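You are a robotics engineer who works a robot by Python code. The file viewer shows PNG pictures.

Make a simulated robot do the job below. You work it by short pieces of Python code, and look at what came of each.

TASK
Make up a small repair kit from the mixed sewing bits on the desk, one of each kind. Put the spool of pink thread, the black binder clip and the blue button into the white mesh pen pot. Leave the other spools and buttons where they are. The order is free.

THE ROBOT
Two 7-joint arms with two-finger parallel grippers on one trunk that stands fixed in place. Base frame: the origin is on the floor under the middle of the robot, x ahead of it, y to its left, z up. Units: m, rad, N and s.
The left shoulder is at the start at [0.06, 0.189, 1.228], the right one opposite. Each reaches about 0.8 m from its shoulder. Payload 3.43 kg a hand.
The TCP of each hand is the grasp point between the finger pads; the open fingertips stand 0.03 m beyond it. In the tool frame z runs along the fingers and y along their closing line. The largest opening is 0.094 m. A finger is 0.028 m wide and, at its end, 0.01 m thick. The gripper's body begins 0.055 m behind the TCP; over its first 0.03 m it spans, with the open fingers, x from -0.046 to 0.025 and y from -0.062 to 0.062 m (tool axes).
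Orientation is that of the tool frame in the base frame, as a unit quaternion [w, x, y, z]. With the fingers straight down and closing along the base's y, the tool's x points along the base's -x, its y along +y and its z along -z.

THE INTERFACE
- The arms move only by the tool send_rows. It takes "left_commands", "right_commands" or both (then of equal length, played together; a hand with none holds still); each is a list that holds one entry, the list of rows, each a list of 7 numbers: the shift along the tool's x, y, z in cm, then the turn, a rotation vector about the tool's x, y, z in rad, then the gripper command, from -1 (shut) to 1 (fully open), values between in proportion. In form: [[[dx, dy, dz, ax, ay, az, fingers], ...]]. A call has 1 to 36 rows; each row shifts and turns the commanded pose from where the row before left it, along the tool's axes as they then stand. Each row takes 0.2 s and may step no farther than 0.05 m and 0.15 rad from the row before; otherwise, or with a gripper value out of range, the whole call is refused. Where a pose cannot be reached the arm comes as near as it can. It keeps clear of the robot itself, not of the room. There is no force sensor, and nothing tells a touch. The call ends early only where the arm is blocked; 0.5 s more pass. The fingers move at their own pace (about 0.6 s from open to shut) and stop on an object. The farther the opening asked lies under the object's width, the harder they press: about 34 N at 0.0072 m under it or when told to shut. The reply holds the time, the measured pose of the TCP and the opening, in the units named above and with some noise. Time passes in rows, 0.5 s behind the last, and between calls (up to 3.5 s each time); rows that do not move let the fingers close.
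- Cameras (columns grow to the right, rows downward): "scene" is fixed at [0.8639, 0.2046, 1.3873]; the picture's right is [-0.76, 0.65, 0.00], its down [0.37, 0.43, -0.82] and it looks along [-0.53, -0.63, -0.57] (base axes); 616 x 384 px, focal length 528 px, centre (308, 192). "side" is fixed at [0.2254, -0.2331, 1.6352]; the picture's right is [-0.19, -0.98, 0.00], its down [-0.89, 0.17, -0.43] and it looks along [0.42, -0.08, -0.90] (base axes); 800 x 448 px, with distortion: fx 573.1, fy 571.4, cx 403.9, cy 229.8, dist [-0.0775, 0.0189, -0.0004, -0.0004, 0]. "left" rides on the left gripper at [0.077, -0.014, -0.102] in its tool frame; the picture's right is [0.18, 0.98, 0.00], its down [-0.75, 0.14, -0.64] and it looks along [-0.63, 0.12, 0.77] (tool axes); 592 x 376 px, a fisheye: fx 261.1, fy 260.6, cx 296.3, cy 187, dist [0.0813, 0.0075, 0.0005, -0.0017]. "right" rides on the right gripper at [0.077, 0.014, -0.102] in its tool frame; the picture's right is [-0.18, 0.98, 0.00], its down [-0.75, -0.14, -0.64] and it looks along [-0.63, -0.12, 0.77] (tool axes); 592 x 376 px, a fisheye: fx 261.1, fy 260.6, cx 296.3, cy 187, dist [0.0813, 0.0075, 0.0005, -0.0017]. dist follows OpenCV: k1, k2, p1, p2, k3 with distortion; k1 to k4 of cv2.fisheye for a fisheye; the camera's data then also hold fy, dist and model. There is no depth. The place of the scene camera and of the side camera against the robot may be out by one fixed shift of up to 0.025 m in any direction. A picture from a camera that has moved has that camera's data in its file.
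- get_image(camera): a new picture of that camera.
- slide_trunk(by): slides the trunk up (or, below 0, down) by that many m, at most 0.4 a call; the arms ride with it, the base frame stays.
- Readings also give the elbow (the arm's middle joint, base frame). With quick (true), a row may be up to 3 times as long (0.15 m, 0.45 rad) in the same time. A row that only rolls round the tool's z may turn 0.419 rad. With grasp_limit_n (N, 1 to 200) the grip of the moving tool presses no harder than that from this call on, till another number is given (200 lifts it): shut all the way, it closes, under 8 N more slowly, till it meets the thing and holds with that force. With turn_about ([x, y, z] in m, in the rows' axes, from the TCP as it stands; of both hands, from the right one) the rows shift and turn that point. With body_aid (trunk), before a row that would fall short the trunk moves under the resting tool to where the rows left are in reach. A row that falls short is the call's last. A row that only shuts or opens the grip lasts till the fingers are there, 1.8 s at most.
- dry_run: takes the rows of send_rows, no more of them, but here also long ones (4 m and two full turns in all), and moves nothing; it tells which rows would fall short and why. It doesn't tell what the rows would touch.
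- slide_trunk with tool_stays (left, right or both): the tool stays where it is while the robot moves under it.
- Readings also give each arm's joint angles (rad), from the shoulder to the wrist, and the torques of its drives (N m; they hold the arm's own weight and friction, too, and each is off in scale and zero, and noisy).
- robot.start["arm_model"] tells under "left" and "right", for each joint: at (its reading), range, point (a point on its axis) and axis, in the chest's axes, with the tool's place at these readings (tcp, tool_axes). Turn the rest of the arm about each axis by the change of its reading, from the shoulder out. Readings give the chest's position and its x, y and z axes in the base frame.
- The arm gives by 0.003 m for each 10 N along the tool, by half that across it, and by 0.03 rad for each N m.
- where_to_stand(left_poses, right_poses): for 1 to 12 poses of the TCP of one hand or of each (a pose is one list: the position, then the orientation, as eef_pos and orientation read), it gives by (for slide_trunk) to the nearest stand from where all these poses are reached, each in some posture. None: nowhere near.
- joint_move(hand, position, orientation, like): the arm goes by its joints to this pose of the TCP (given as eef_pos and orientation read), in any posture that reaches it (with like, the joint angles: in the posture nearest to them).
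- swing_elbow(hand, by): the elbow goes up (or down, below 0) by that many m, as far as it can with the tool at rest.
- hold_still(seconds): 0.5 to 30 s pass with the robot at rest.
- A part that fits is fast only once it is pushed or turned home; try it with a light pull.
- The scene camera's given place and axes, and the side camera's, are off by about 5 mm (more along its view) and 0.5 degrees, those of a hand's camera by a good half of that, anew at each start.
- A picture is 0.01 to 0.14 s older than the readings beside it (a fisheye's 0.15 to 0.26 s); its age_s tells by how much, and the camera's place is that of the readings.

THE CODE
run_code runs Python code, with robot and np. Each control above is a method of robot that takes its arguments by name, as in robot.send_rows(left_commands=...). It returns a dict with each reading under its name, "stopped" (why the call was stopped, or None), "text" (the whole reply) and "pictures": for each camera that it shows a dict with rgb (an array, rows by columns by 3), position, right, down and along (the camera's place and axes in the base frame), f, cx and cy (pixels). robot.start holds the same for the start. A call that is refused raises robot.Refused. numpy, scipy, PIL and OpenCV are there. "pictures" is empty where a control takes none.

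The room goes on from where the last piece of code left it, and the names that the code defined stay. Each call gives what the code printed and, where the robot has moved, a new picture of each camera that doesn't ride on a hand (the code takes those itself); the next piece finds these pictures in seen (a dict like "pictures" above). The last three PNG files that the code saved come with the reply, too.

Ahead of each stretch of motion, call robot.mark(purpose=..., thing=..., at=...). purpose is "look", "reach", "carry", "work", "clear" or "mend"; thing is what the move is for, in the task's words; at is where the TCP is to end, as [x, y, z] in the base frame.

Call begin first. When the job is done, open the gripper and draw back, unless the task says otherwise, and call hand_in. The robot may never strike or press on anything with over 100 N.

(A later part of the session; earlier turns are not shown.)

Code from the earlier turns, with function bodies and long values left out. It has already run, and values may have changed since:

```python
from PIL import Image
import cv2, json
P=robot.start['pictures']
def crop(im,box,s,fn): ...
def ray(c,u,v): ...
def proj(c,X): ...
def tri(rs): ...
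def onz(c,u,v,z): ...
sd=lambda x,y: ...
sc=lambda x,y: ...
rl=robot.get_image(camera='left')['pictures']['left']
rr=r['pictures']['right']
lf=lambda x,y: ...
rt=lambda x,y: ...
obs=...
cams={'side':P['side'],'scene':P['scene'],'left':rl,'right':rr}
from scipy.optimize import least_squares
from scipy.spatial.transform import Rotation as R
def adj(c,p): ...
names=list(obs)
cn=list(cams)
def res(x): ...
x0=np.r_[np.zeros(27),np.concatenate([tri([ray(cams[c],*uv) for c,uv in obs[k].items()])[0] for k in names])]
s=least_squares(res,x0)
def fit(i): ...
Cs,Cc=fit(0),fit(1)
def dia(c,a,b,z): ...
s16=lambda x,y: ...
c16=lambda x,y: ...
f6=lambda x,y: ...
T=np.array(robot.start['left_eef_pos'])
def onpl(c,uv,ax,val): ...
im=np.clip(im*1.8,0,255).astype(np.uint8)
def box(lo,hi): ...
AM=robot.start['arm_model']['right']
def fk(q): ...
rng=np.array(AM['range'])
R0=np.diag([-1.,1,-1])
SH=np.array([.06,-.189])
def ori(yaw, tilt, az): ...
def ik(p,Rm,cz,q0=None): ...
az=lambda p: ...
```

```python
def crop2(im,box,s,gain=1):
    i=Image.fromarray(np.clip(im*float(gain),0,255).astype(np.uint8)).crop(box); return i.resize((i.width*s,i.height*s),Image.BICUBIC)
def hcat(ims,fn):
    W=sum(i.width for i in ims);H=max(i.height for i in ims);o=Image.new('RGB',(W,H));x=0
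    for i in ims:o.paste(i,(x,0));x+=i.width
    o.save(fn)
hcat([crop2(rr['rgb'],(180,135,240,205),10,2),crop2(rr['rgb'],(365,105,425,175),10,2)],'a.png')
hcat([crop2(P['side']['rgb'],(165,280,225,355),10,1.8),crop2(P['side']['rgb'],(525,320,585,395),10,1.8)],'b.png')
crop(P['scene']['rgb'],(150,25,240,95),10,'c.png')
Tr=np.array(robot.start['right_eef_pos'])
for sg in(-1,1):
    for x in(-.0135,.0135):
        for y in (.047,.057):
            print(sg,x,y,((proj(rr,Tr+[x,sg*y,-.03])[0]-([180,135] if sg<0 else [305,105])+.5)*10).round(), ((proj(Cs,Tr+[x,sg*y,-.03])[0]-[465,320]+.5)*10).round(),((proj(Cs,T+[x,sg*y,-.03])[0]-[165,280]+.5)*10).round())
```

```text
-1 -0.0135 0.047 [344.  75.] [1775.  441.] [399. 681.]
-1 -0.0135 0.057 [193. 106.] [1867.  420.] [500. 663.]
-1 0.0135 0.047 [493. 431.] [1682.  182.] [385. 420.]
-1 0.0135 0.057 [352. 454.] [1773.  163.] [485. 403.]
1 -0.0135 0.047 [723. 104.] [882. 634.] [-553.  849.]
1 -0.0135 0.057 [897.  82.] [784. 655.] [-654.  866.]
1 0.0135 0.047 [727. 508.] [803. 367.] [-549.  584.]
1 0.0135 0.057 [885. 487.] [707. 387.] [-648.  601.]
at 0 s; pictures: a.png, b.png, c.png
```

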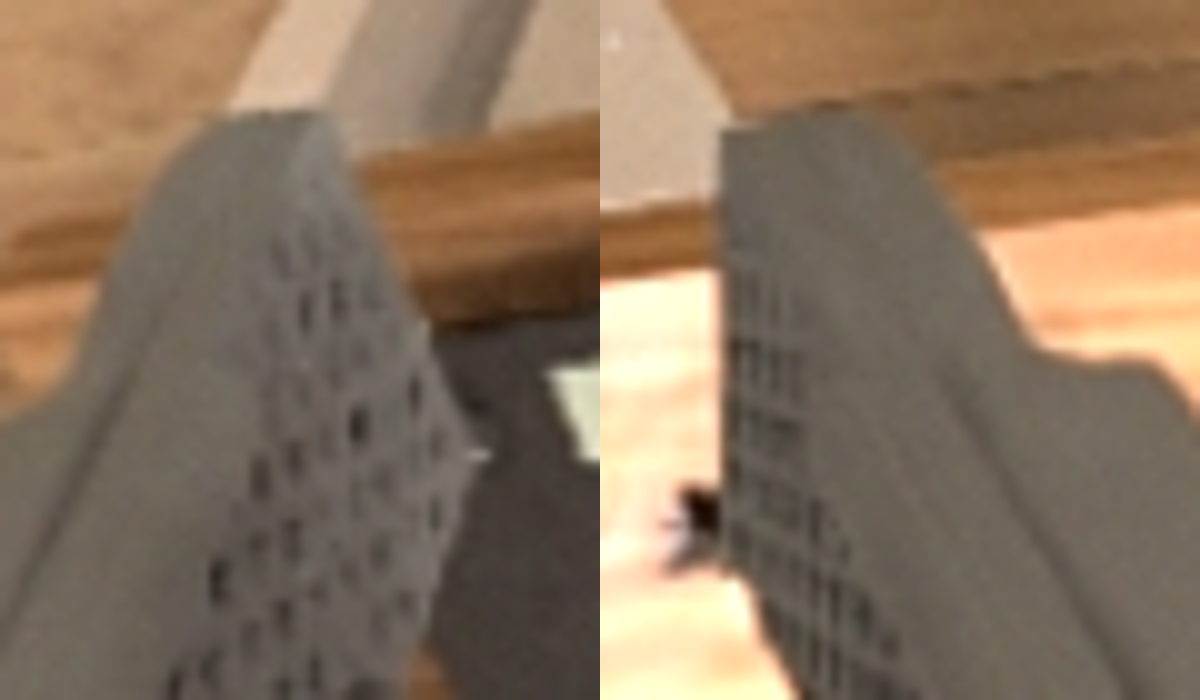

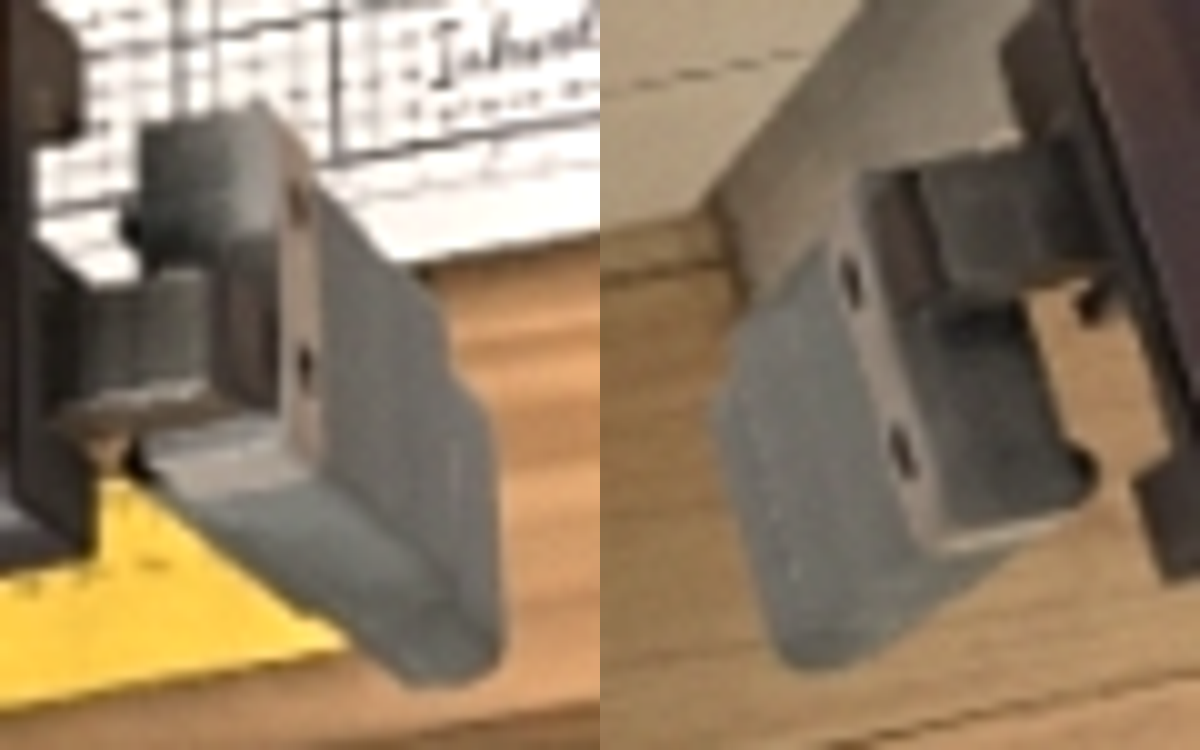

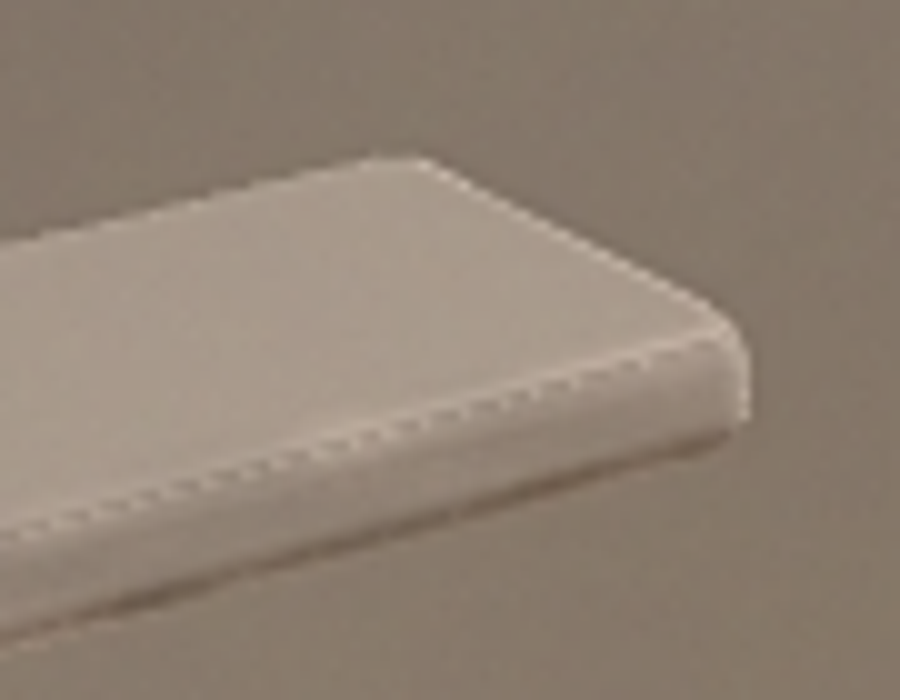

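```python
def q2R(q): return R.from_quat([q[1],q[2],q[3],q[0]]).as_matrix()
def pose(rd,h='right'): return np.array(rd[h+'_eef_pos'],float),q2R(rd[h+'_orientation'])
pR0,RR0=pose(robot.start); pL0,RL0=pose(robot.start,'left')
views={'side':(P['side'],'side',None),'scene':(P['scene'],'scene',None),'left':(rl,'left',RL0),'right':(rr,'right',RR0)}
known=[]  # (view, X, uv, sigma px)
W=lambda p,Rm,x,y,z=.03:p+Rm@np.array([x,y,z])
c10=lambda ox,oy,x,y:(ox+(x+.5)/10-.5,oy+(y+.5)/10-.5)
hw=.0135
known+=[('right',W(pR0,RR0,hw,-.047),c10(180,135,327,106),1),('right',W(pR0,RR0,-hw,-.047),c10(180,135,482,458),1),
('right',W(pR0,RR0,hw,.047),c10(305,105,721,128),1),('right',W(pR0,RR0,-hw,.047),c10(305,105,723,548),1)]
known+=[('scene',W(pL0,RL0,-hw,.047),f6(583,927),1),('scene',W(pL0,RL0,-hw,.057),f6(635,957),1.5),('scene',W(pL0,RL0,hw,.057),f6(725,892),1.5),
('scene',W(pL0,RL0,-hw,-.047),f6(107,696),1),('scene',W(pL0,RL0,hw,-.047),f6(196,648),1),
('scene',W(pR0,RR0,-hw,.047),c10(260,0,586,681),1),('scene',W(pR0,RR0,hw,.057),c10(260,0,750,657),1),('scene',W(pR0,RR0,-hw,-.047),c10(260,0,218,521),1),('scene',W(pR0,RR0,hw,-.047),c10(260,0,338,486),1)]
known+=[('side',W(pL0,RL0,hw,-.047),c10(165,280,410,690),1.5),('side',W(pL0,RL0,hw,-.057),c10(165,280,503,675),1.5),('side',W(pL0,RL0,-hw,-.057),c10(165,280,492,405),1.5),
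('side',W(pR0,RR0,hw,.057),c10(465,320,780,675),1.5),('side',W(pR0,RR0,-hw,.057),c10(465,320,708,405),1.5)]
obs['mouthL']={'side':s16(210,260),'scene':c16(277,603)}
obs['mouthR']={'side':s16(516,275),'scene':c16(160,397)}
obs['topL']={'side':s16(205,372),'scene':c16(425,465)}
obs['topR']={'side':s16(514,385),'scene':c16(310,255)}
obs['botL']={'side':s16(200,450),'scene':c16(470,535)}
CN=['side','scene','left','right']
def camfit(x,c,kind,Rt):
    i=CN.index(kind); p=x[3+6*i:9+6*i].copy()
    if i<2: p[:3]+=x[:3]
    else: p=np.r_[Rt@p[:3],Rt@p[3:]]
    return adj(c,p)
def bundle():
    global XC,PT
    names=list(obs); hv=[v for v in views if views[v][2] is not None]
    n0=27+6*len(hv)
    def mk(x):
        cs={v:camfit(x,*views[v]) for v in views}
        for j,v in enumerate(hv): cs[v]=adj(cs[v],x[27+6*j:33+6*j])
        return cs
    def res(x,rep=False):
        out=list(x[:3]/.012)
        for i in range(4):
            s=1 if i<2 else .55; p=x[3+6*i:9+6*i]
            out+=list(p[:3]/(.004*s))+list(p[3:]/(.007*s))
        for j in range(len(hv)): out+=list(x[27+6*j:30+6*j]/.0005)+list(x[30+6*j:33+6*j]/.0015)
        cs=mk(x); X=x[n0:].reshape(-1,3)
        for j,k in enumerate(names):
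            for c,uv in obs[k].items():
                e=proj(cs[c],X[j])[0]-uv; out+=list(e/.5)
                if rep and np.abs(e).max()>1: print('  res',k,c,e.round(1))
        for v,Xk,uv,sg in known:
            e=proj(cs[v],Xk)[0]-uv; out+=list(e/sg)
            if rep and np.abs(e).max()>1.5: print('  resK',v,e.round(1))
        return np.array(out)
    x0=np.r_[np.zeros(n0),np.concatenate([tri([ray(views[c][0],*uv) for c,uv in obs[k].items()])[0] for k in names])]
    s=least_squares(res,x0); res(s.x,True)
    cov=np.sqrt(np.diag(np.linalg.inv(s.jac.T@s.jac)))[n0:].reshape(-1,3)
    XC=s.x[:27]; PT=dict(zip(names,s.x[n0:].reshape(-1,3)))
    print('cost',round(s.cost,1),XC.round(4))
    for j,k in enumerate(names): print(k,PT[k].round(4),cov[j].round(4))
    return mk(s.x)
CS=bundle(); Cs,Cc=CS['side'],CS['scene']
print('lamp',tri([ray(Cs,347,97),ray(Cc,*c10(150,25,735,325))]))
print('under',onpl(Cc,c10(150,25,735,440),1,-.26))
```

```text
cost 8.0 [ 0.0033 -0.0079 -0.008   0.0032 -0.0005 -0.0005 -0.0064  0.003  -0.0003
 -0.0028 -0.0004 -0.0004  0.0057  0.0035 -0.0005 -0.0007 -0.0004 -0.001
  0.0012 -0.0008 -0.0007  0.0012  0.0003  0.0018 -0.0017 -0.0019 -0.0009]
pinktop [ 0.6597 -0.2645  0.7925] [0.0014 0.0013 0.0019]
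greentop [ 0.5498 -0.2707  0.7924] [0.0012 0.0011 0.0017]
yeltop [ 0.5696 -0.121   0.7922] [0.0012 0.001  0.0017]
bluebtn [ 0.6036 -0.2545  0.7528] [0.0013 0.0013 0.002 ]
yelbtn [ 0.6297 -0.3204  0.7533] [0.0013 0.0013 0.0019]
whbtn [ 0.6583 -0.1219  0.7553] [0.0021 0.0013 0.003 ]
potrim [ 0.6146 -0.429   0.8453] [0.0012 0.0012 0.0015]
mouthL [ 0.5667 -0.3106  0.7528] [0.0013 0.0013 0.002 ]
mouthR [ 0.5596 -0.3413  0.7523] [0.0013 0.0014 0.002 ]
topL [ 0.5506 -0.307   0.7642] [0.0013 0.0013 0.002 ]
topR [ 0.5432 -0.3372  0.765 ] [0.0012 0.0013 0.002 ]
botL [ 0.5467 -0.3058  0.7526] [0.0013 0.0013 0.002 ]
lamp (array([ 0.59023662, -0.2588125 ,  1.1835424 ]), [0.0011, 0.0011])
under [ 0.59181424 -0.26        1.17181381]
at 0 s; pictures: none, as the robot has not moved
```

```python
from scipy.spatial.transform import Slerp
from scipy.interpolate import CubicSpline, PchipInterpolator
G=lambda w:float(np.clip(w/.047-1,-1,1))
def R2q(Rm): x,y,z,w=R.from_matrix(Rm).as_quat(); return [w,x,y,z]
def rows_of(start,poses):
    p,Rm=start; out=[]
    for p2,R2,g in poses:
        out.append([float(a) for a in np.r_[100*Rm.T@(p2-p),R.from_matrix(Rm.T@R2).as_rotvec(),g]]); p,Rm=p2,R2
    return out
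def path(start,vias,Rend,g0,g1,n,rspan=(0,1),gspan=(0,1),ease=1.):
    # smooth curve through vias, eased in and out
    pts=np.array([start[0]]+list(vias),float); s=np.r_[0,np.cumsum(np.linalg.norm(np.diff(pts,axis=0),axis=1))]; s/=s[-1]
    f=PchipInterpolator(s,pts); sl=Slerp([0,1],R.from_matrix([start[1],Rend])); out=[]
    sm=lambda u,a,b:(lambda t:t*t*(3-2*t))(np.clip((u-a)/(b-a),0,1))
    for i in range(1,n+1):
        t=i/n; u=ease*(t*t*(3-2*t))+(1-ease)*t
        out.append((f(u),sl(sm(u,*rspan)).as_matrix(),g0+(g1-g0)*sm(u,*gspan)))
    return out
def lampclear(poses,cz):
    q=None;m=9;worst=0
    lo=np.array([.588,-.33,1.17]);hi=np.array([.95,-.257,1.186])
    for p,Rm,g in poses:
        q,e=ik(p,Rm,cz,q); worst=max(worst,e); pts=fk(q)[0]+[.0016,-.0015,cz]
        for t in np.linspace(0,1,15):
            a=pts[4]*(1-t)+pts[5]*t; m=min(m,np.linalg.norm(a-np.clip(a,lo,hi)))
    return round(m,3),round(worst,4)
def show(rd):
    p,Rm=pose(rd); print('stopped',rd['stopped'],'t',rd['time_s'],'p',p.round(4),'err mm',(1000*(p-CMD[0])).round(1),'rot err',R.from_matrix(Rm@CMD[1].T).as_rotvec().round(4),'gap',rd['right_finger_gap'],'\n q',rd['right_joint angles'],'tau',rd['right_joint torques'],'chest',rd['chest position'])
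def go(poses,**kw):
    global CMD,RD
    rows=rows_of(CMD,poses)
    RD=robot.send_rows(right_commands=[rows],**kw); CMD=(poses[-1][0].copy(),poses[-1][1].copy()); show(RD); return RD
B=PT['bluebtn']
hov=np.array([B[0],B[1],.825])
robot.mark(purpose='reach',thing='blue button',at=[float(B[0]),float(B[1]),.78])
RD=robot.slide_trunk(by=-.08); CMD=pose(RD); show(RD)
ps=path(CMD,[(.49,-.335,.915),(.585,-.267,.857),hov],R0,1,G(.042),13,gspan=(.1,.9),ease=.8)
rows=rows_of(CMD,ps); print(np.abs(np.linalg.norm(np.array(rows)[:,:3],axis=1)).round(1), lampclear(ps,RD['chest position'][2]))
d=robot.dry_run(right_commands=[rows]); print(d['text'])
```

```text
stopped None t 1.6 p [ 0.3159 -0.4552  1.0142] err mm [0. 0. 0.] rot err [0. 0. 0.] gap 0.094 
 q [0.803, 0.332, 0.279, 1.855, 0.0, 0.677, -0.801] tau [-0.11, -9.98, -8.04, -4.04, -0.02, -0.07, -0.03] chest [0.0008, -0.0014, 1.1488]
[1.2 2.1 2.9 3.5 4.  4.2 4.3 4.3 4.1 3.5 2.7 2.1 1.2] (np.float64(0.08), np.float64(0.0))
every row is in reach
at 2 s; pictures: scene, side
```

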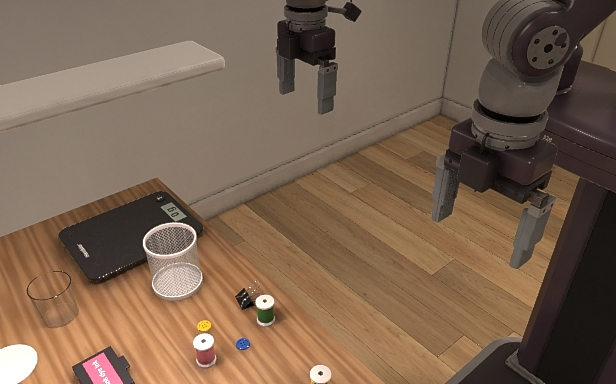

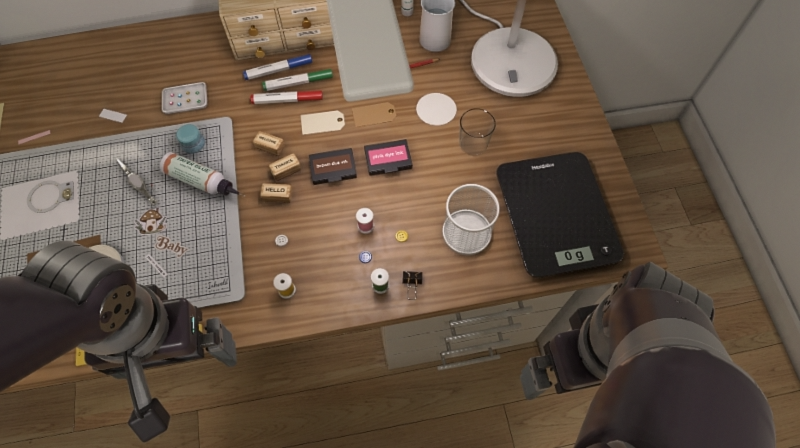

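```python
go(ps)
def shot(name):
    c=robot.get_image(camera='right')['pictures']['right']; views[name]=(c,'right',pose(RD)[1]); return c
def cf(name): return camfit(XC,*views[name])
c=shot('h1'); crop(c['rgb'],(0,0,592,376),2,'a.png')
print({k:proj(cf('h1'),v)[0].round(1) for k,v in PT.items()})
crop(c['rgb'],(180,20,400,220),5,'b.png')
```

```text
stopped None t 5.2 p [ 0.6035 -0.2536  0.8244] err mm [-0.1  0.9 -0.6] rot err [-0.002 -0.     0.   ] gap 0.0422 
 q [0.117, 1.318, 0.089, 0.866, -0.002, 0.867, -0.117] tau [-0.04, -17.13, -10.72, -4.35, -0.02, 0.07, -0.06] chest [0.0029, -0.0009, 1.1479]
{'pinktop': array([294.4, 214.9]), 'greentop': array([241. ,  63.9]), 'yeltop': array([511. ,  69.2]), 'bluebtn': array([293.8, 119.1]), 'yelbtn': array([220.5, 163.1]), 'whbtn': array([458.4, 158.2]), 'potrim': array([ 53.1, 248.8]), 'mouthL': array([203.5,  87.3]), 'mouthR': array([162.4,  88.8]), 'topL': array([194.8,  68.5]), 'topR': array([149.8,  71.1]), 'botL': array([200.3,  57.9])}
at 5 s; pictures: scene, side, a.png, b.png
```

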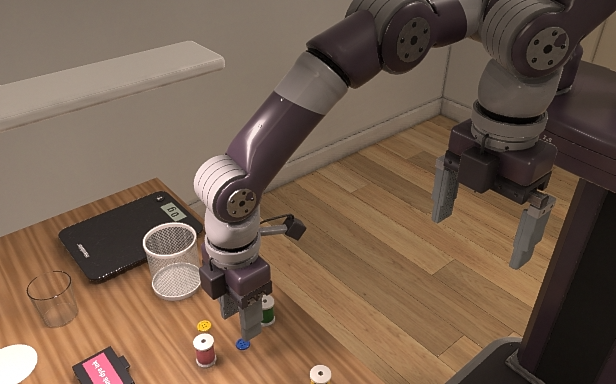

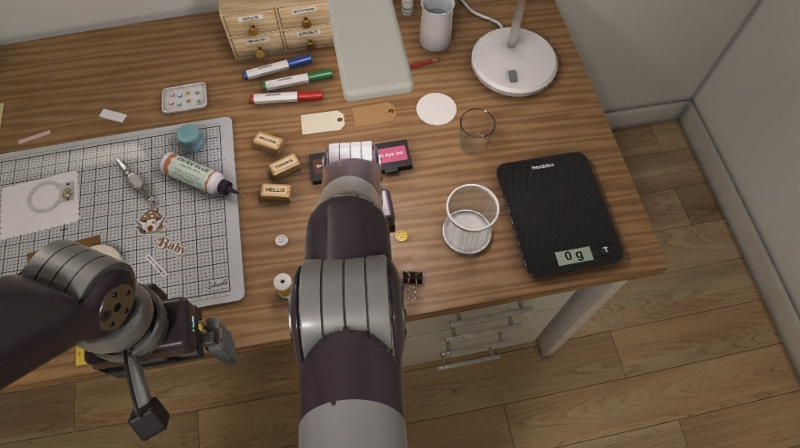

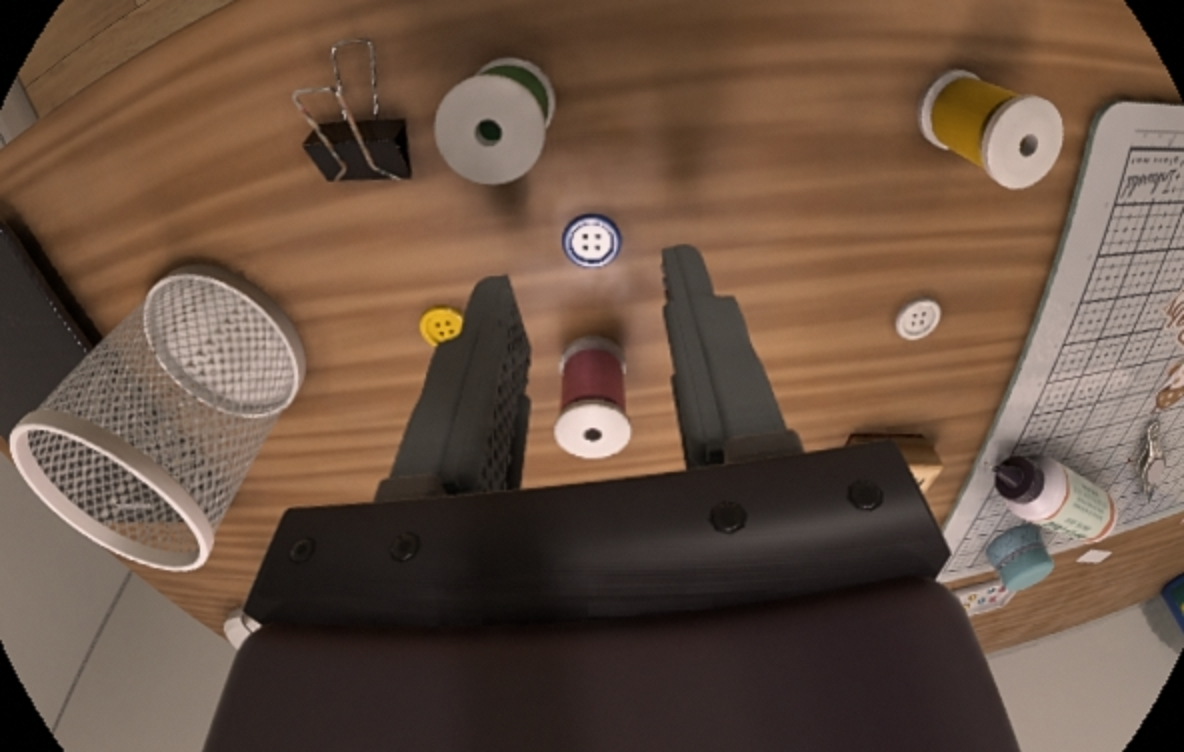

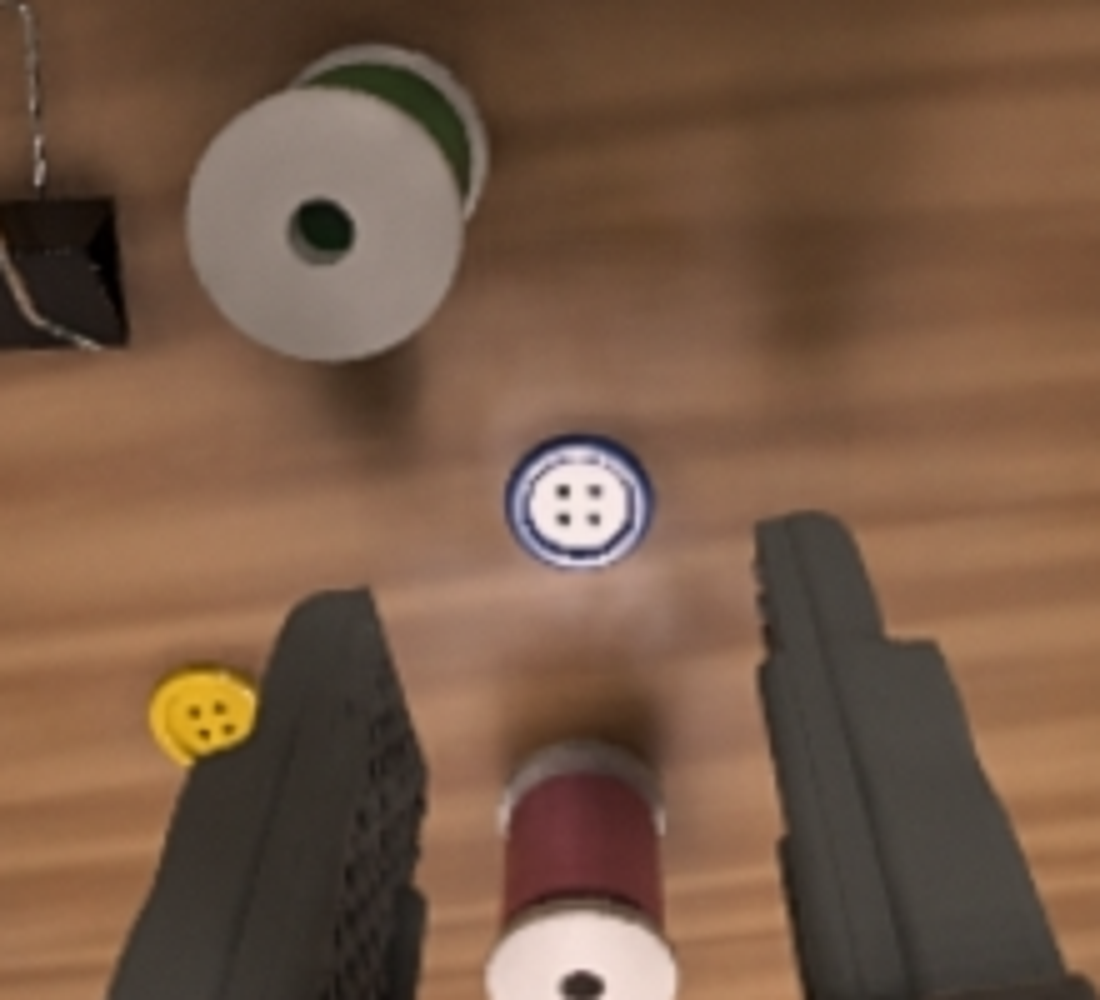

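```python
views['sc1']=(seen['scene'],'scene',None)
crop2(seen['scene']['rgb'],(205,290,285,360),14,1.4).save('a.png')
crop2(c['rgb'],(135,10,225,100),11,1.6).save('b.png')
crop2(c['rgb'],(0,120,170,300),6,1.2).save('c.png')
p1,R1=pose(RD); g1=RD['right_finger_gap']/2
for x,y in[(-hw,g1),(-hw,g1+.01),(hw,g1+.01),(-hw,-g1),(hw,-g1)]: print(x,y,((proj(Cc,W(p1,R1,x,y))[0]-[205,290]+.5)*14).round())
```

```text
-0.0135 0.0211 [519. 682.]
-0.0135 0.031100000000000003 [577. 744.]
0.0135 0.031100000000000003 [799. 605.]
-0.0135 -0.0211 [286. 431.]
0.0135 -0.0211 [505. 303.]
at 5 s; pictures: a.png, b.png, c.png
```

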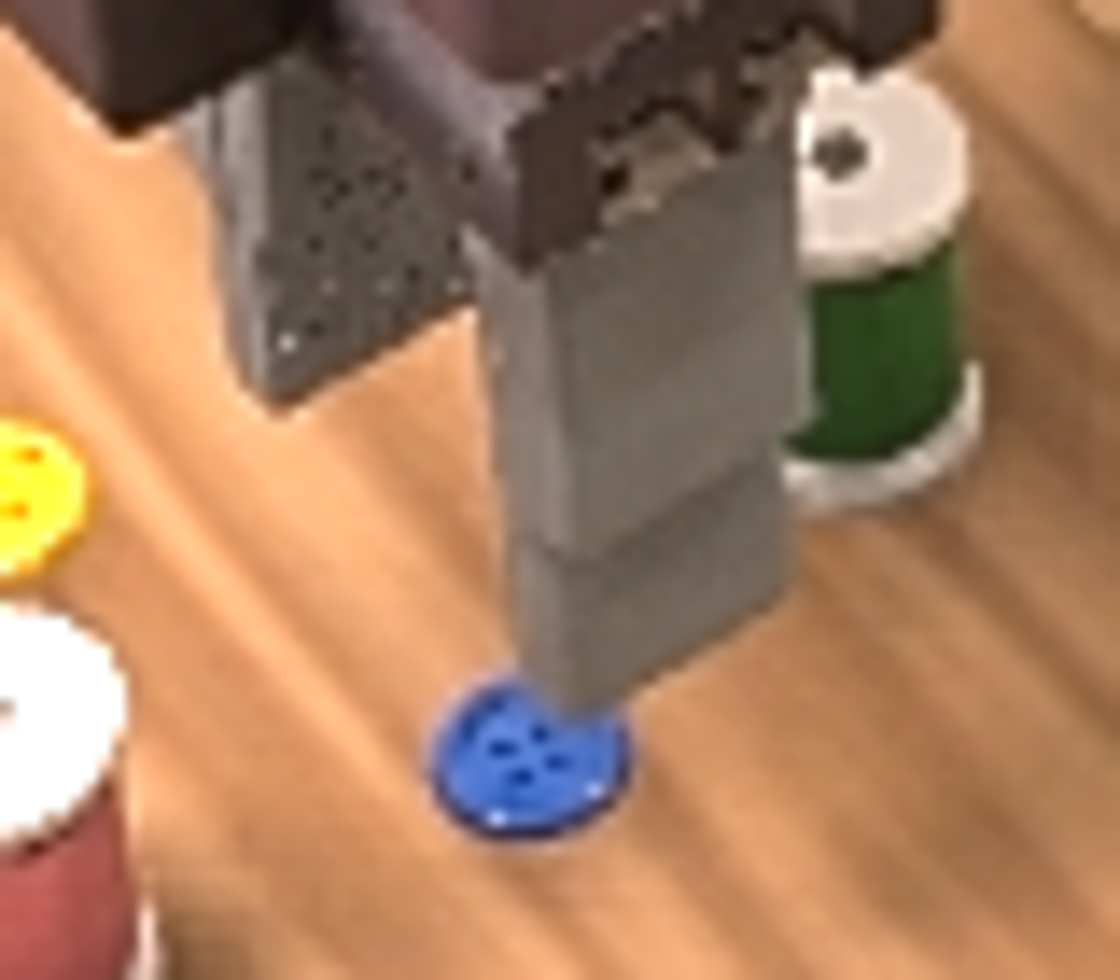

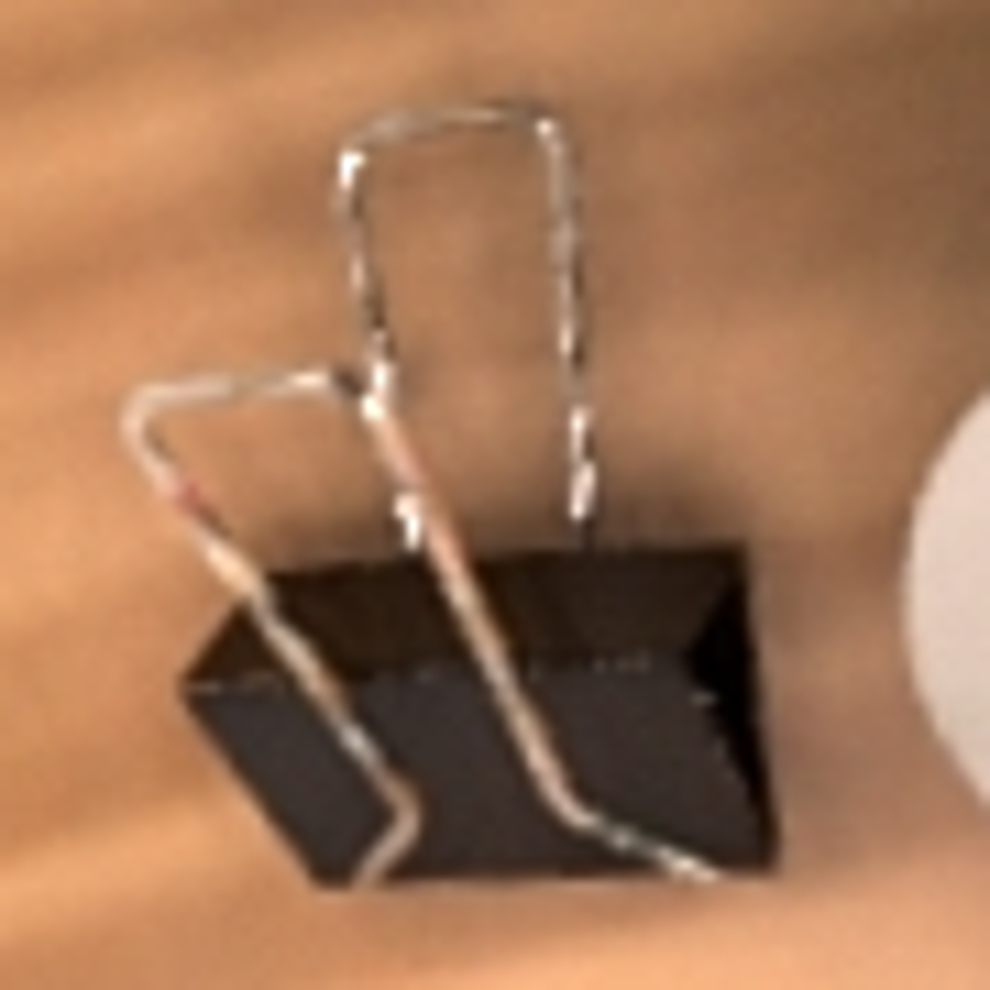

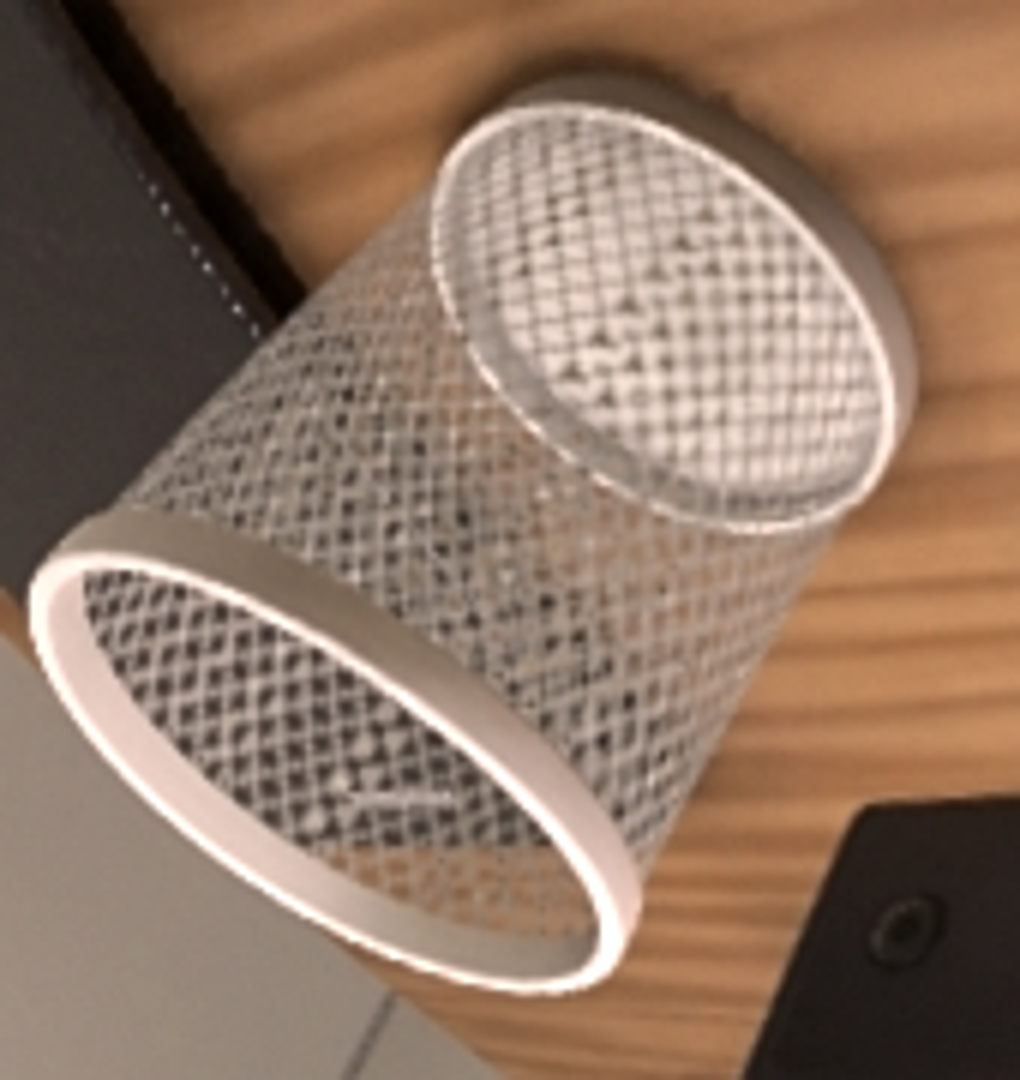

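```python
cx=lambda ox,oy,s:(lambda x,y:(ox+(x+.5)/s-.5,oy+(y+.5)/s-.5))
b5=cx(180,20,5); k11=cx(135,10,11); s14=cx(205,290,14); p6=cx(0,120,6)
obs['bluebtn']['h1']=b5(579,505); obs['greentop']['h1']=b5(322,231); obs['pinktop']['h1']=b5(582,986); obs['yelbtn']['h1']=b5(212,721)
obs['yeltop']['h1']=lf(1028,146); obs['whbtn']['h1']=lf(919,320)
obs['bluebtn']['scene']=s14(530,756)
obs['mouthL']['h1']=k11(778,874); obs['mouthR']['h1']=k11(315,888); obs['topL']['h1']=k11(684,660); obs['topR']['h1']=k11(180,686); obs['botL']['h1']=k11(747,543)
known+=[('h1',W(p1,R1,hw,-g1),b5(369,587),1),('h1',W(p1,R1,-hw,-g1),b5(428,775),1),('h1',W(p1,R1,hw,g1),b5(755,522),1)]
known+=[('scene',W(p1,R1,-hw,-g1),s14(279,416),.7),('scene',W(p1,R1,-hw,g1+.01),s14(578,732),1),('scene',W(p1,R1,hw,g1+.01),s14(795,595),1)]
CS=bundle(); Cs,Cc=CS['side'],CS['scene']
# rim centre line
q12=cx(430,175,12)
rim={'h1':[p6(*a) for a in [(38,605),(85,557),(200,577),(330,648),(450,733),(560,832),(610,930),(575,977),(480,984),(340,937),(200,843),(85,722)]],
'side':[q12(*a) for a in [(207,370),(500,119),(818,400),(540,663),(290,200),(730,205),(300,565),(730,585)]],
'scene':[sc(*a) for a in [(121,215),(160,152),(280,118),(377,175),(340,237),(220,281)]]}
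def rres(x):
    o=[]
    for v,l in rim.items():
        for uv in l:
            X=onz(CS[v],*uv,x[2]); o.append(np.linalg.norm(X[:2]-x[:2])-x[3])
    return np.array(o)
s=least_squares(rres,[.615,-.429,.845,.04]); print('rim',s.x.round(4),(1000*s.fun).round(1)); POT=s.x
print('inner edge radius h1',[np.linalg.norm(onz(CS['h1'],*p6(*a),POT[2])[:2]-POT[:2]).round(4) for a in [(50,605),(598,930)]], 'outer',[np.linalg.norm(onz(CS['h1'],*p6(*a),POT[2])[:2]-POT[:2]).round(4) for a in [(29,603),(622,945)]])
print('btn dia',dia(CS['h1'],b5(504,503),b5(655,503),.752))
print('lower handle',[onz(CS['h1'],*k11(*a),.751).round(4) for a in[(345,150),(550,120)]])
print('upper handle',[tri([ray(CS['h1'],*k11(*a)),ray(Cs,*s16(*b))]) for a,b in[((125,400),(432,518)),((360,380),(285,500))]])
print('green dia',dia(CS['h1'],b5(187,230),b5(464,230),.7925))
```

```text
resK h1 [-1.9  0.4]
cost 14.8 [ 0.0039 -0.0085 -0.0077  0.0021 -0.0012 -0.0009 -0.0041  0.0019  0.
 -0.0017  0.0002  0.      0.0073  0.0046 -0.0011 -0.0011  0.0001 -0.0011
  0.0003 -0.001  -0.0006  0.0015 -0.0001  0.0026 -0.0023 -0.0029 -0.0026]
pinktop [ 0.6604 -0.2638  0.7925] [0.0007 0.0005 0.0009]
greentop [ 0.5504 -0.2697  0.7923] [0.0004 0.0005 0.0011]
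yeltop [ 0.5705 -0.12    0.7925] [0.0005 0.0005 0.0008]
bluebtn [ 0.6044 -0.2538  0.7521] [0.0006 0.0005 0.0011]
yelbtn [ 0.6302 -0.3195  0.7528] [0.0006 0.0006 0.001 ]
whbtn [ 0.6594 -0.1209  0.7545] [0.0012 0.0008 0.0016]
potrim [ 0.6152 -0.4284  0.8449] [0.0007 0.0008 0.001 ]
mouthL [ 0.5674 -0.3097  0.7529] [0.0005 0.0007 0.0013]
mouthR [ 0.5602 -0.3407  0.7526] [0.0005 0.0008 0.0013]
topL [ 0.5511 -0.3061  0.764 ] [0.0005 0.0007 0.0013]
topR [ 0.5436 -0.3365  0.7649] [0.0005 0.0008 0.0013]
botL [ 0.5473 -0.3047  0.7525] [0.0005 0.0007 0.0014]
rim [ 0.6154 -0.428   0.8477  0.0395] [-0.2  0.8  1.4  0.3  0.   0.6 -0.3 -1.1  0.8  2.7  0.4 -1.  -0.4 -0.6
 -0.1  0.7 -1.2  0.2 -0.8 -0.2 -0.5 -0.8 -1.2 -0.  -1.2  1.7]
inner edge radius h1 [np.float64(0.0378), np.float64(0.0375)] outer [np.float64(0.0404), np.float64(0.0406)]
btn dia 0.02167788426471452
lower handle [array([ 0.5182, -0.3212,  0.751 ]), array([ 0.5205, -0.3085,  0.751 ])]
upper handle [(array([ 0.52673385, -0.32424293,  0.77896668]), [0.0001, 0.0001]), (array([ 0.53002576, -0.31007082,  0.78175459]), [0.0002, 0.0002])]
green dia 0.027927845650254697
at 5 s; pictures: none, as the robot has not moved
```

```python
B=PT['bluebtn']
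tg=np.array([B[0],B[1]-.0006,.7803])
robot.mark(purpose='reach',thing='blue button',at=[float(a) for a in tg])
go(path(CMD,[tg],R0,G(.042),G(.034),5))
c=shot('h2'); crop2(c['rgb'],(210,90,390,230),6,1.2).save('a.png')
crop2(seen['scene']['rgb'],(205,290,285,360),2,1.4)
sc2=robot.get_image(camera='scene')['pictures']['scene']
crop2(sc2['rgb'],(205,300,285,370),14,1.4).save('b.png')
print(proj(cf('h2'),B))
```

```text
stopped None t 6.5 p [ 0.6051 -0.2531  0.7805] err mm [0.7 1.3 0.2] rot err [-0.004 -0.002  0.   ] gap 0.034 
 q [0.115, 1.461, 0.068, 0.75, -0.007, 0.857, -0.112] tau [-0.2, -17.56, -10.31, -4.09, -0.04, -0.04, -0.02] chest [0.003, -0.001, 1.1479]
[[296.25500053 152.60286397]]
at 7 s; pictures: scene, side, a.png, b.png
```

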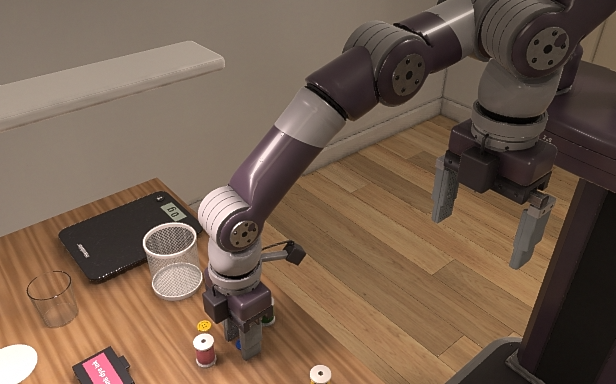

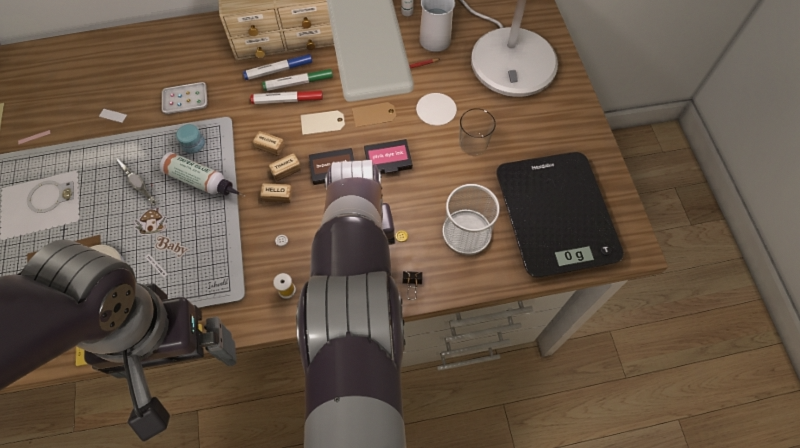

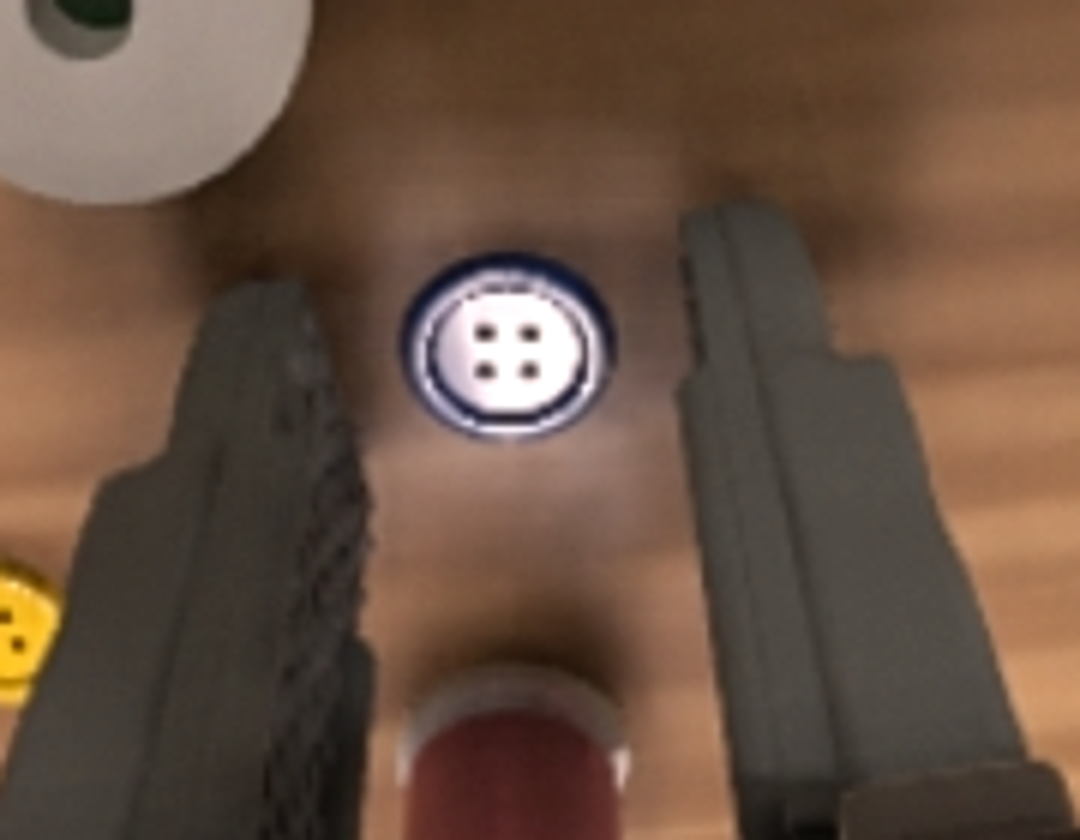

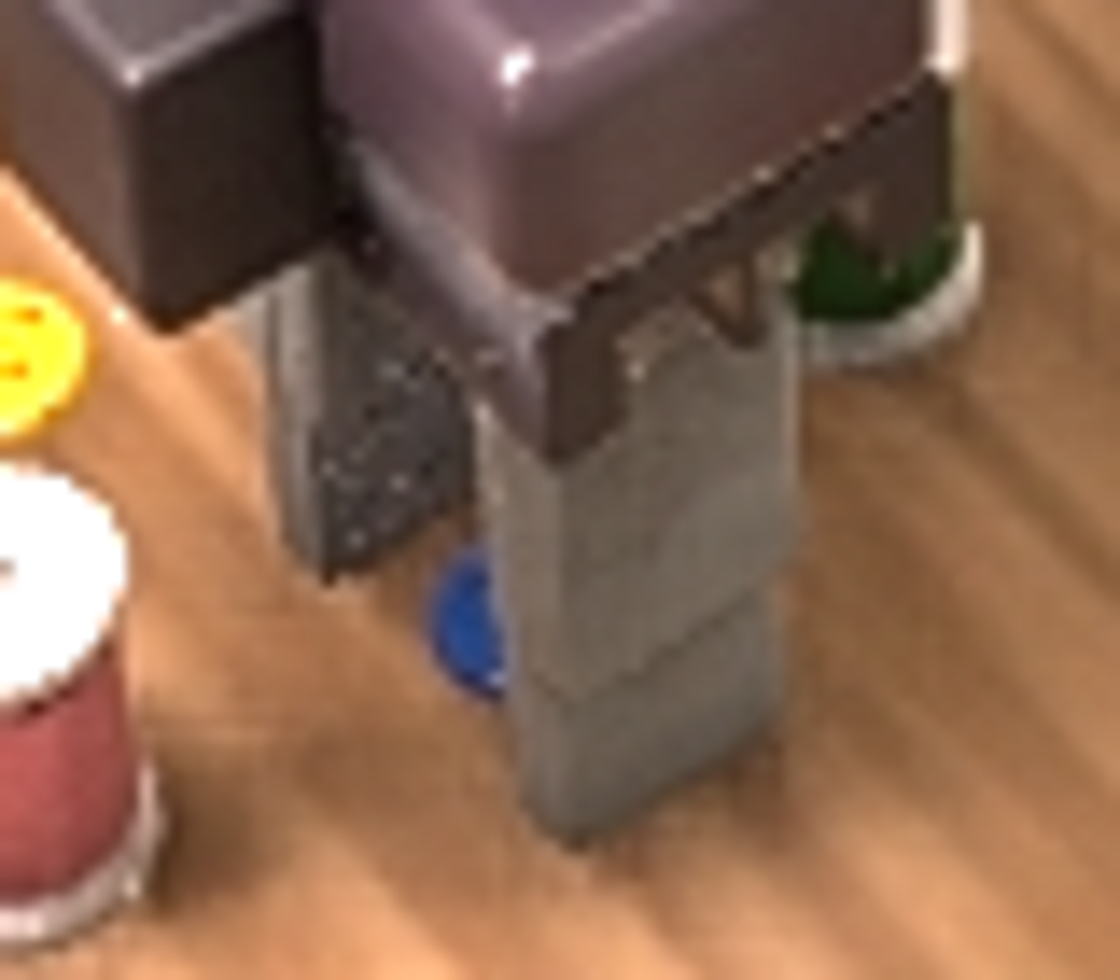

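```python
h6=cx(210,90,6); s14b=cx(205,300,14)
p2,R2=pose(RD); g2=RD['right_finger_gap']/2
obs['bluebtn']['h2']=h6(507,352)
known+=[('h2',W(p2,R2,hw,-g2),h6(301,279),1),('h2',W(p2,R2,-hw,-g2),h6(372,492),1),('h2',W(p2,R2,hw,g2),h6(681,215),1)]
known+=[('scene',W(p2,R2,-hw,-g2),s14b(330,586),.7),('scene',W(p2,R2,-hw,g2+.01),s14b(578,858),1),('scene',W(p2,R2,hw,g2+.01),s14b(782,730),1)]
CS=bundle(); Cs,Cc=CS['side'],CS['scene']
print('tip z',p2[2]-.03)
# apparent size vs z
for z in(.75,.752,.754): print(z,dia(CS['h1'],b5(504,503),b5(655,503),z),dia(CS['h2'],h6(400,350),h6(617,350),z))
```

```text
resK h1 [-1.9  0.9]
cost 25.7 [ 0.0045 -0.0085 -0.0074  0.002  -0.0011 -0.0009 -0.0043  0.003   0.
 -0.0015  0.0001  0.      0.0082  0.0051 -0.0014 -0.001   0.0002 -0.001
  0.0001 -0.0005 -0.0006  0.0009  0.0002  0.0026 -0.0022 -0.002  -0.0028]
pinktop [ 0.6605 -0.2638  0.7918] [0.0006 0.0004 0.0008]
greentop [ 0.5504 -0.2697  0.7917] [0.0004 0.0004 0.0011]
yeltop [ 0.5704 -0.1199  0.792 ] [0.0005 0.0005 0.0007]
bluebtn [ 0.6042 -0.2539  0.7506] [0.0005 0.0003 0.0009]
yelbtn [ 0.6302 -0.3196  0.7521] [0.0006 0.0006 0.0009]
whbtn [ 0.6593 -0.1208  0.7538] [0.0011 0.0008 0.0015]
potrim [ 0.6153 -0.4285  0.8443] [0.0007 0.0007 0.0009]
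mouthL [ 0.5674 -0.3099  0.7522] [0.0005 0.0006 0.0012]
mouthR [ 0.5601 -0.3408  0.7519] [0.0005 0.0008 0.0012]
topL [ 0.551  -0.3062  0.7633] [0.0004 0.0006 0.0012]
topR [ 0.5435 -0.3366  0.7643] [0.0004 0.0008 0.0012]
botL [ 0.5472 -0.3049  0.7518] [0.0004 0.0006 0.0013]
tip z 0.7505
0.75 0.021882320869285717 0.020854278306178073
0.752 0.021630163856312053 0.02053052459976953
0.754 0.021378006843338408 0.02020677089336091
at 7 s; pictures: none, as the robot has not moved
```

```python
c3=shot('h3'); crop2(c3['rgb'],(210,90,390,230),6,1.2).save('a.png')
print(c3['position'],views['h2'][0]['position'],c3['age_s'])
def top(name,z,cen,half=.02,n=400):
    xs=np.linspace(-half,half,n); X=np.array([[cen[0]+a,cen[1]+b,z] for a in xs for b in xs])
    uv=proj(CS[name] if name in CS else cf(name),X).reshape(n,n,2).astype(np.float32)
    return Image.fromarray(cv2.remap(views[name][0]['rgb'],uv[...,0],uv[...,1],cv2.INTER_CUBIC))
hcat([top(n,.751,PT['bluebtn']) for n in('h1','h2','h3')],'b.png')
```

```text
[ 0.5265 -0.2387  0.8811] [ 0.5265 -0.2387  0.8811] 0.226
at 7 s; pictures: a.png, b.png
```

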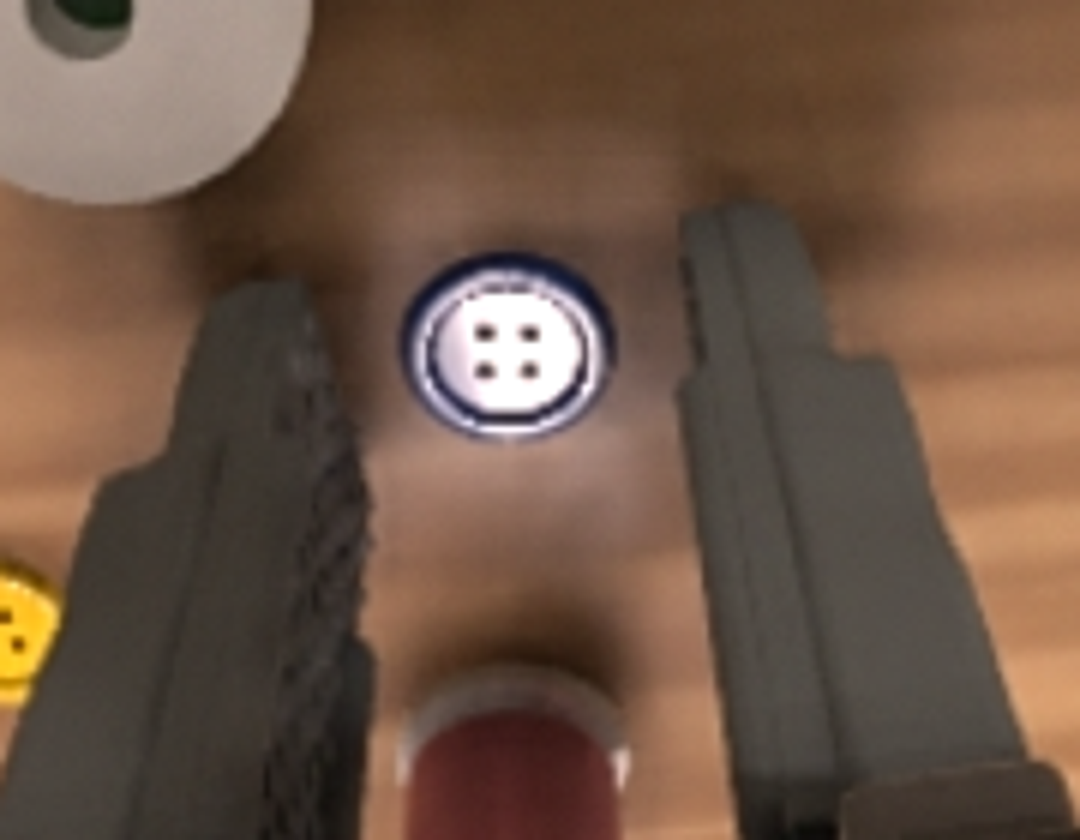

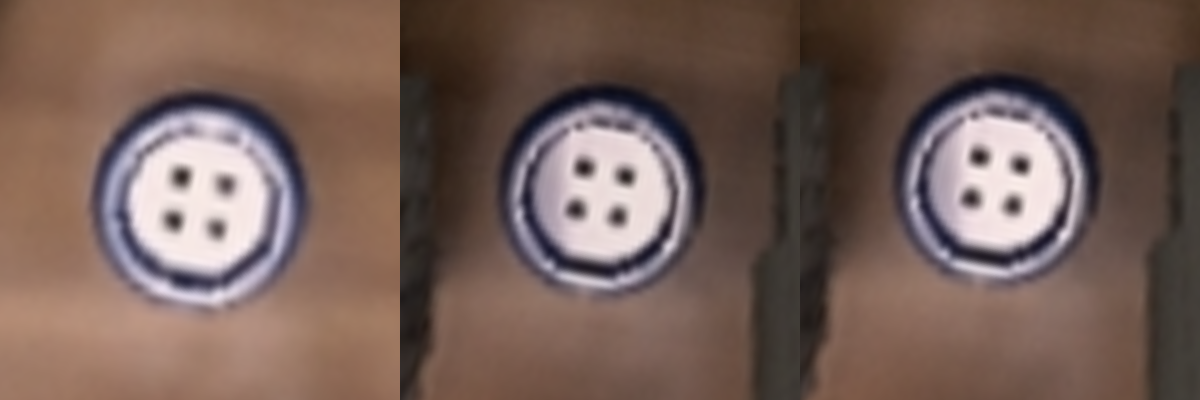

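```python
RD=robot.hold_still(seconds=.5); show(RD)
c3=shot('h3'); crop2(c3['rgb'],(210,90,390,230),6,1.2).save('a.png')
print(c3['position'],views['h2'][0]['position'],c3['age_s'])
hcat([top(n,.751,PT['bluebtn']) for n in('h1','h2','h3')],'b.png')
sc2=robot.get_image(camera='scene')['pictures']['scene']
crop2(sc2['rgb'],(205,300,285,370),14,1.4).save('c.png')
```

```text
stopped None t 7.0 p [ 0.605  -0.2531  0.7807] err mm [0.6 1.3 0.4] rot err [-0.004 -0.004  0.   ] gap 0.034 
 q [0.115, 1.459, 0.07, 0.752, -0.007, 0.853, -0.112] tau [-0.16, -17.34, -10.34, -4.12, -0.06, -0.02, -0.03] chest [0.003, -0.001, 1.1479]
[ 0.5264 -0.2387  0.8812] [ 0.5265 -0.2387  0.8811] 0.234
at 7 s; pictures: scene, side, a.png, b.png, c.png
```

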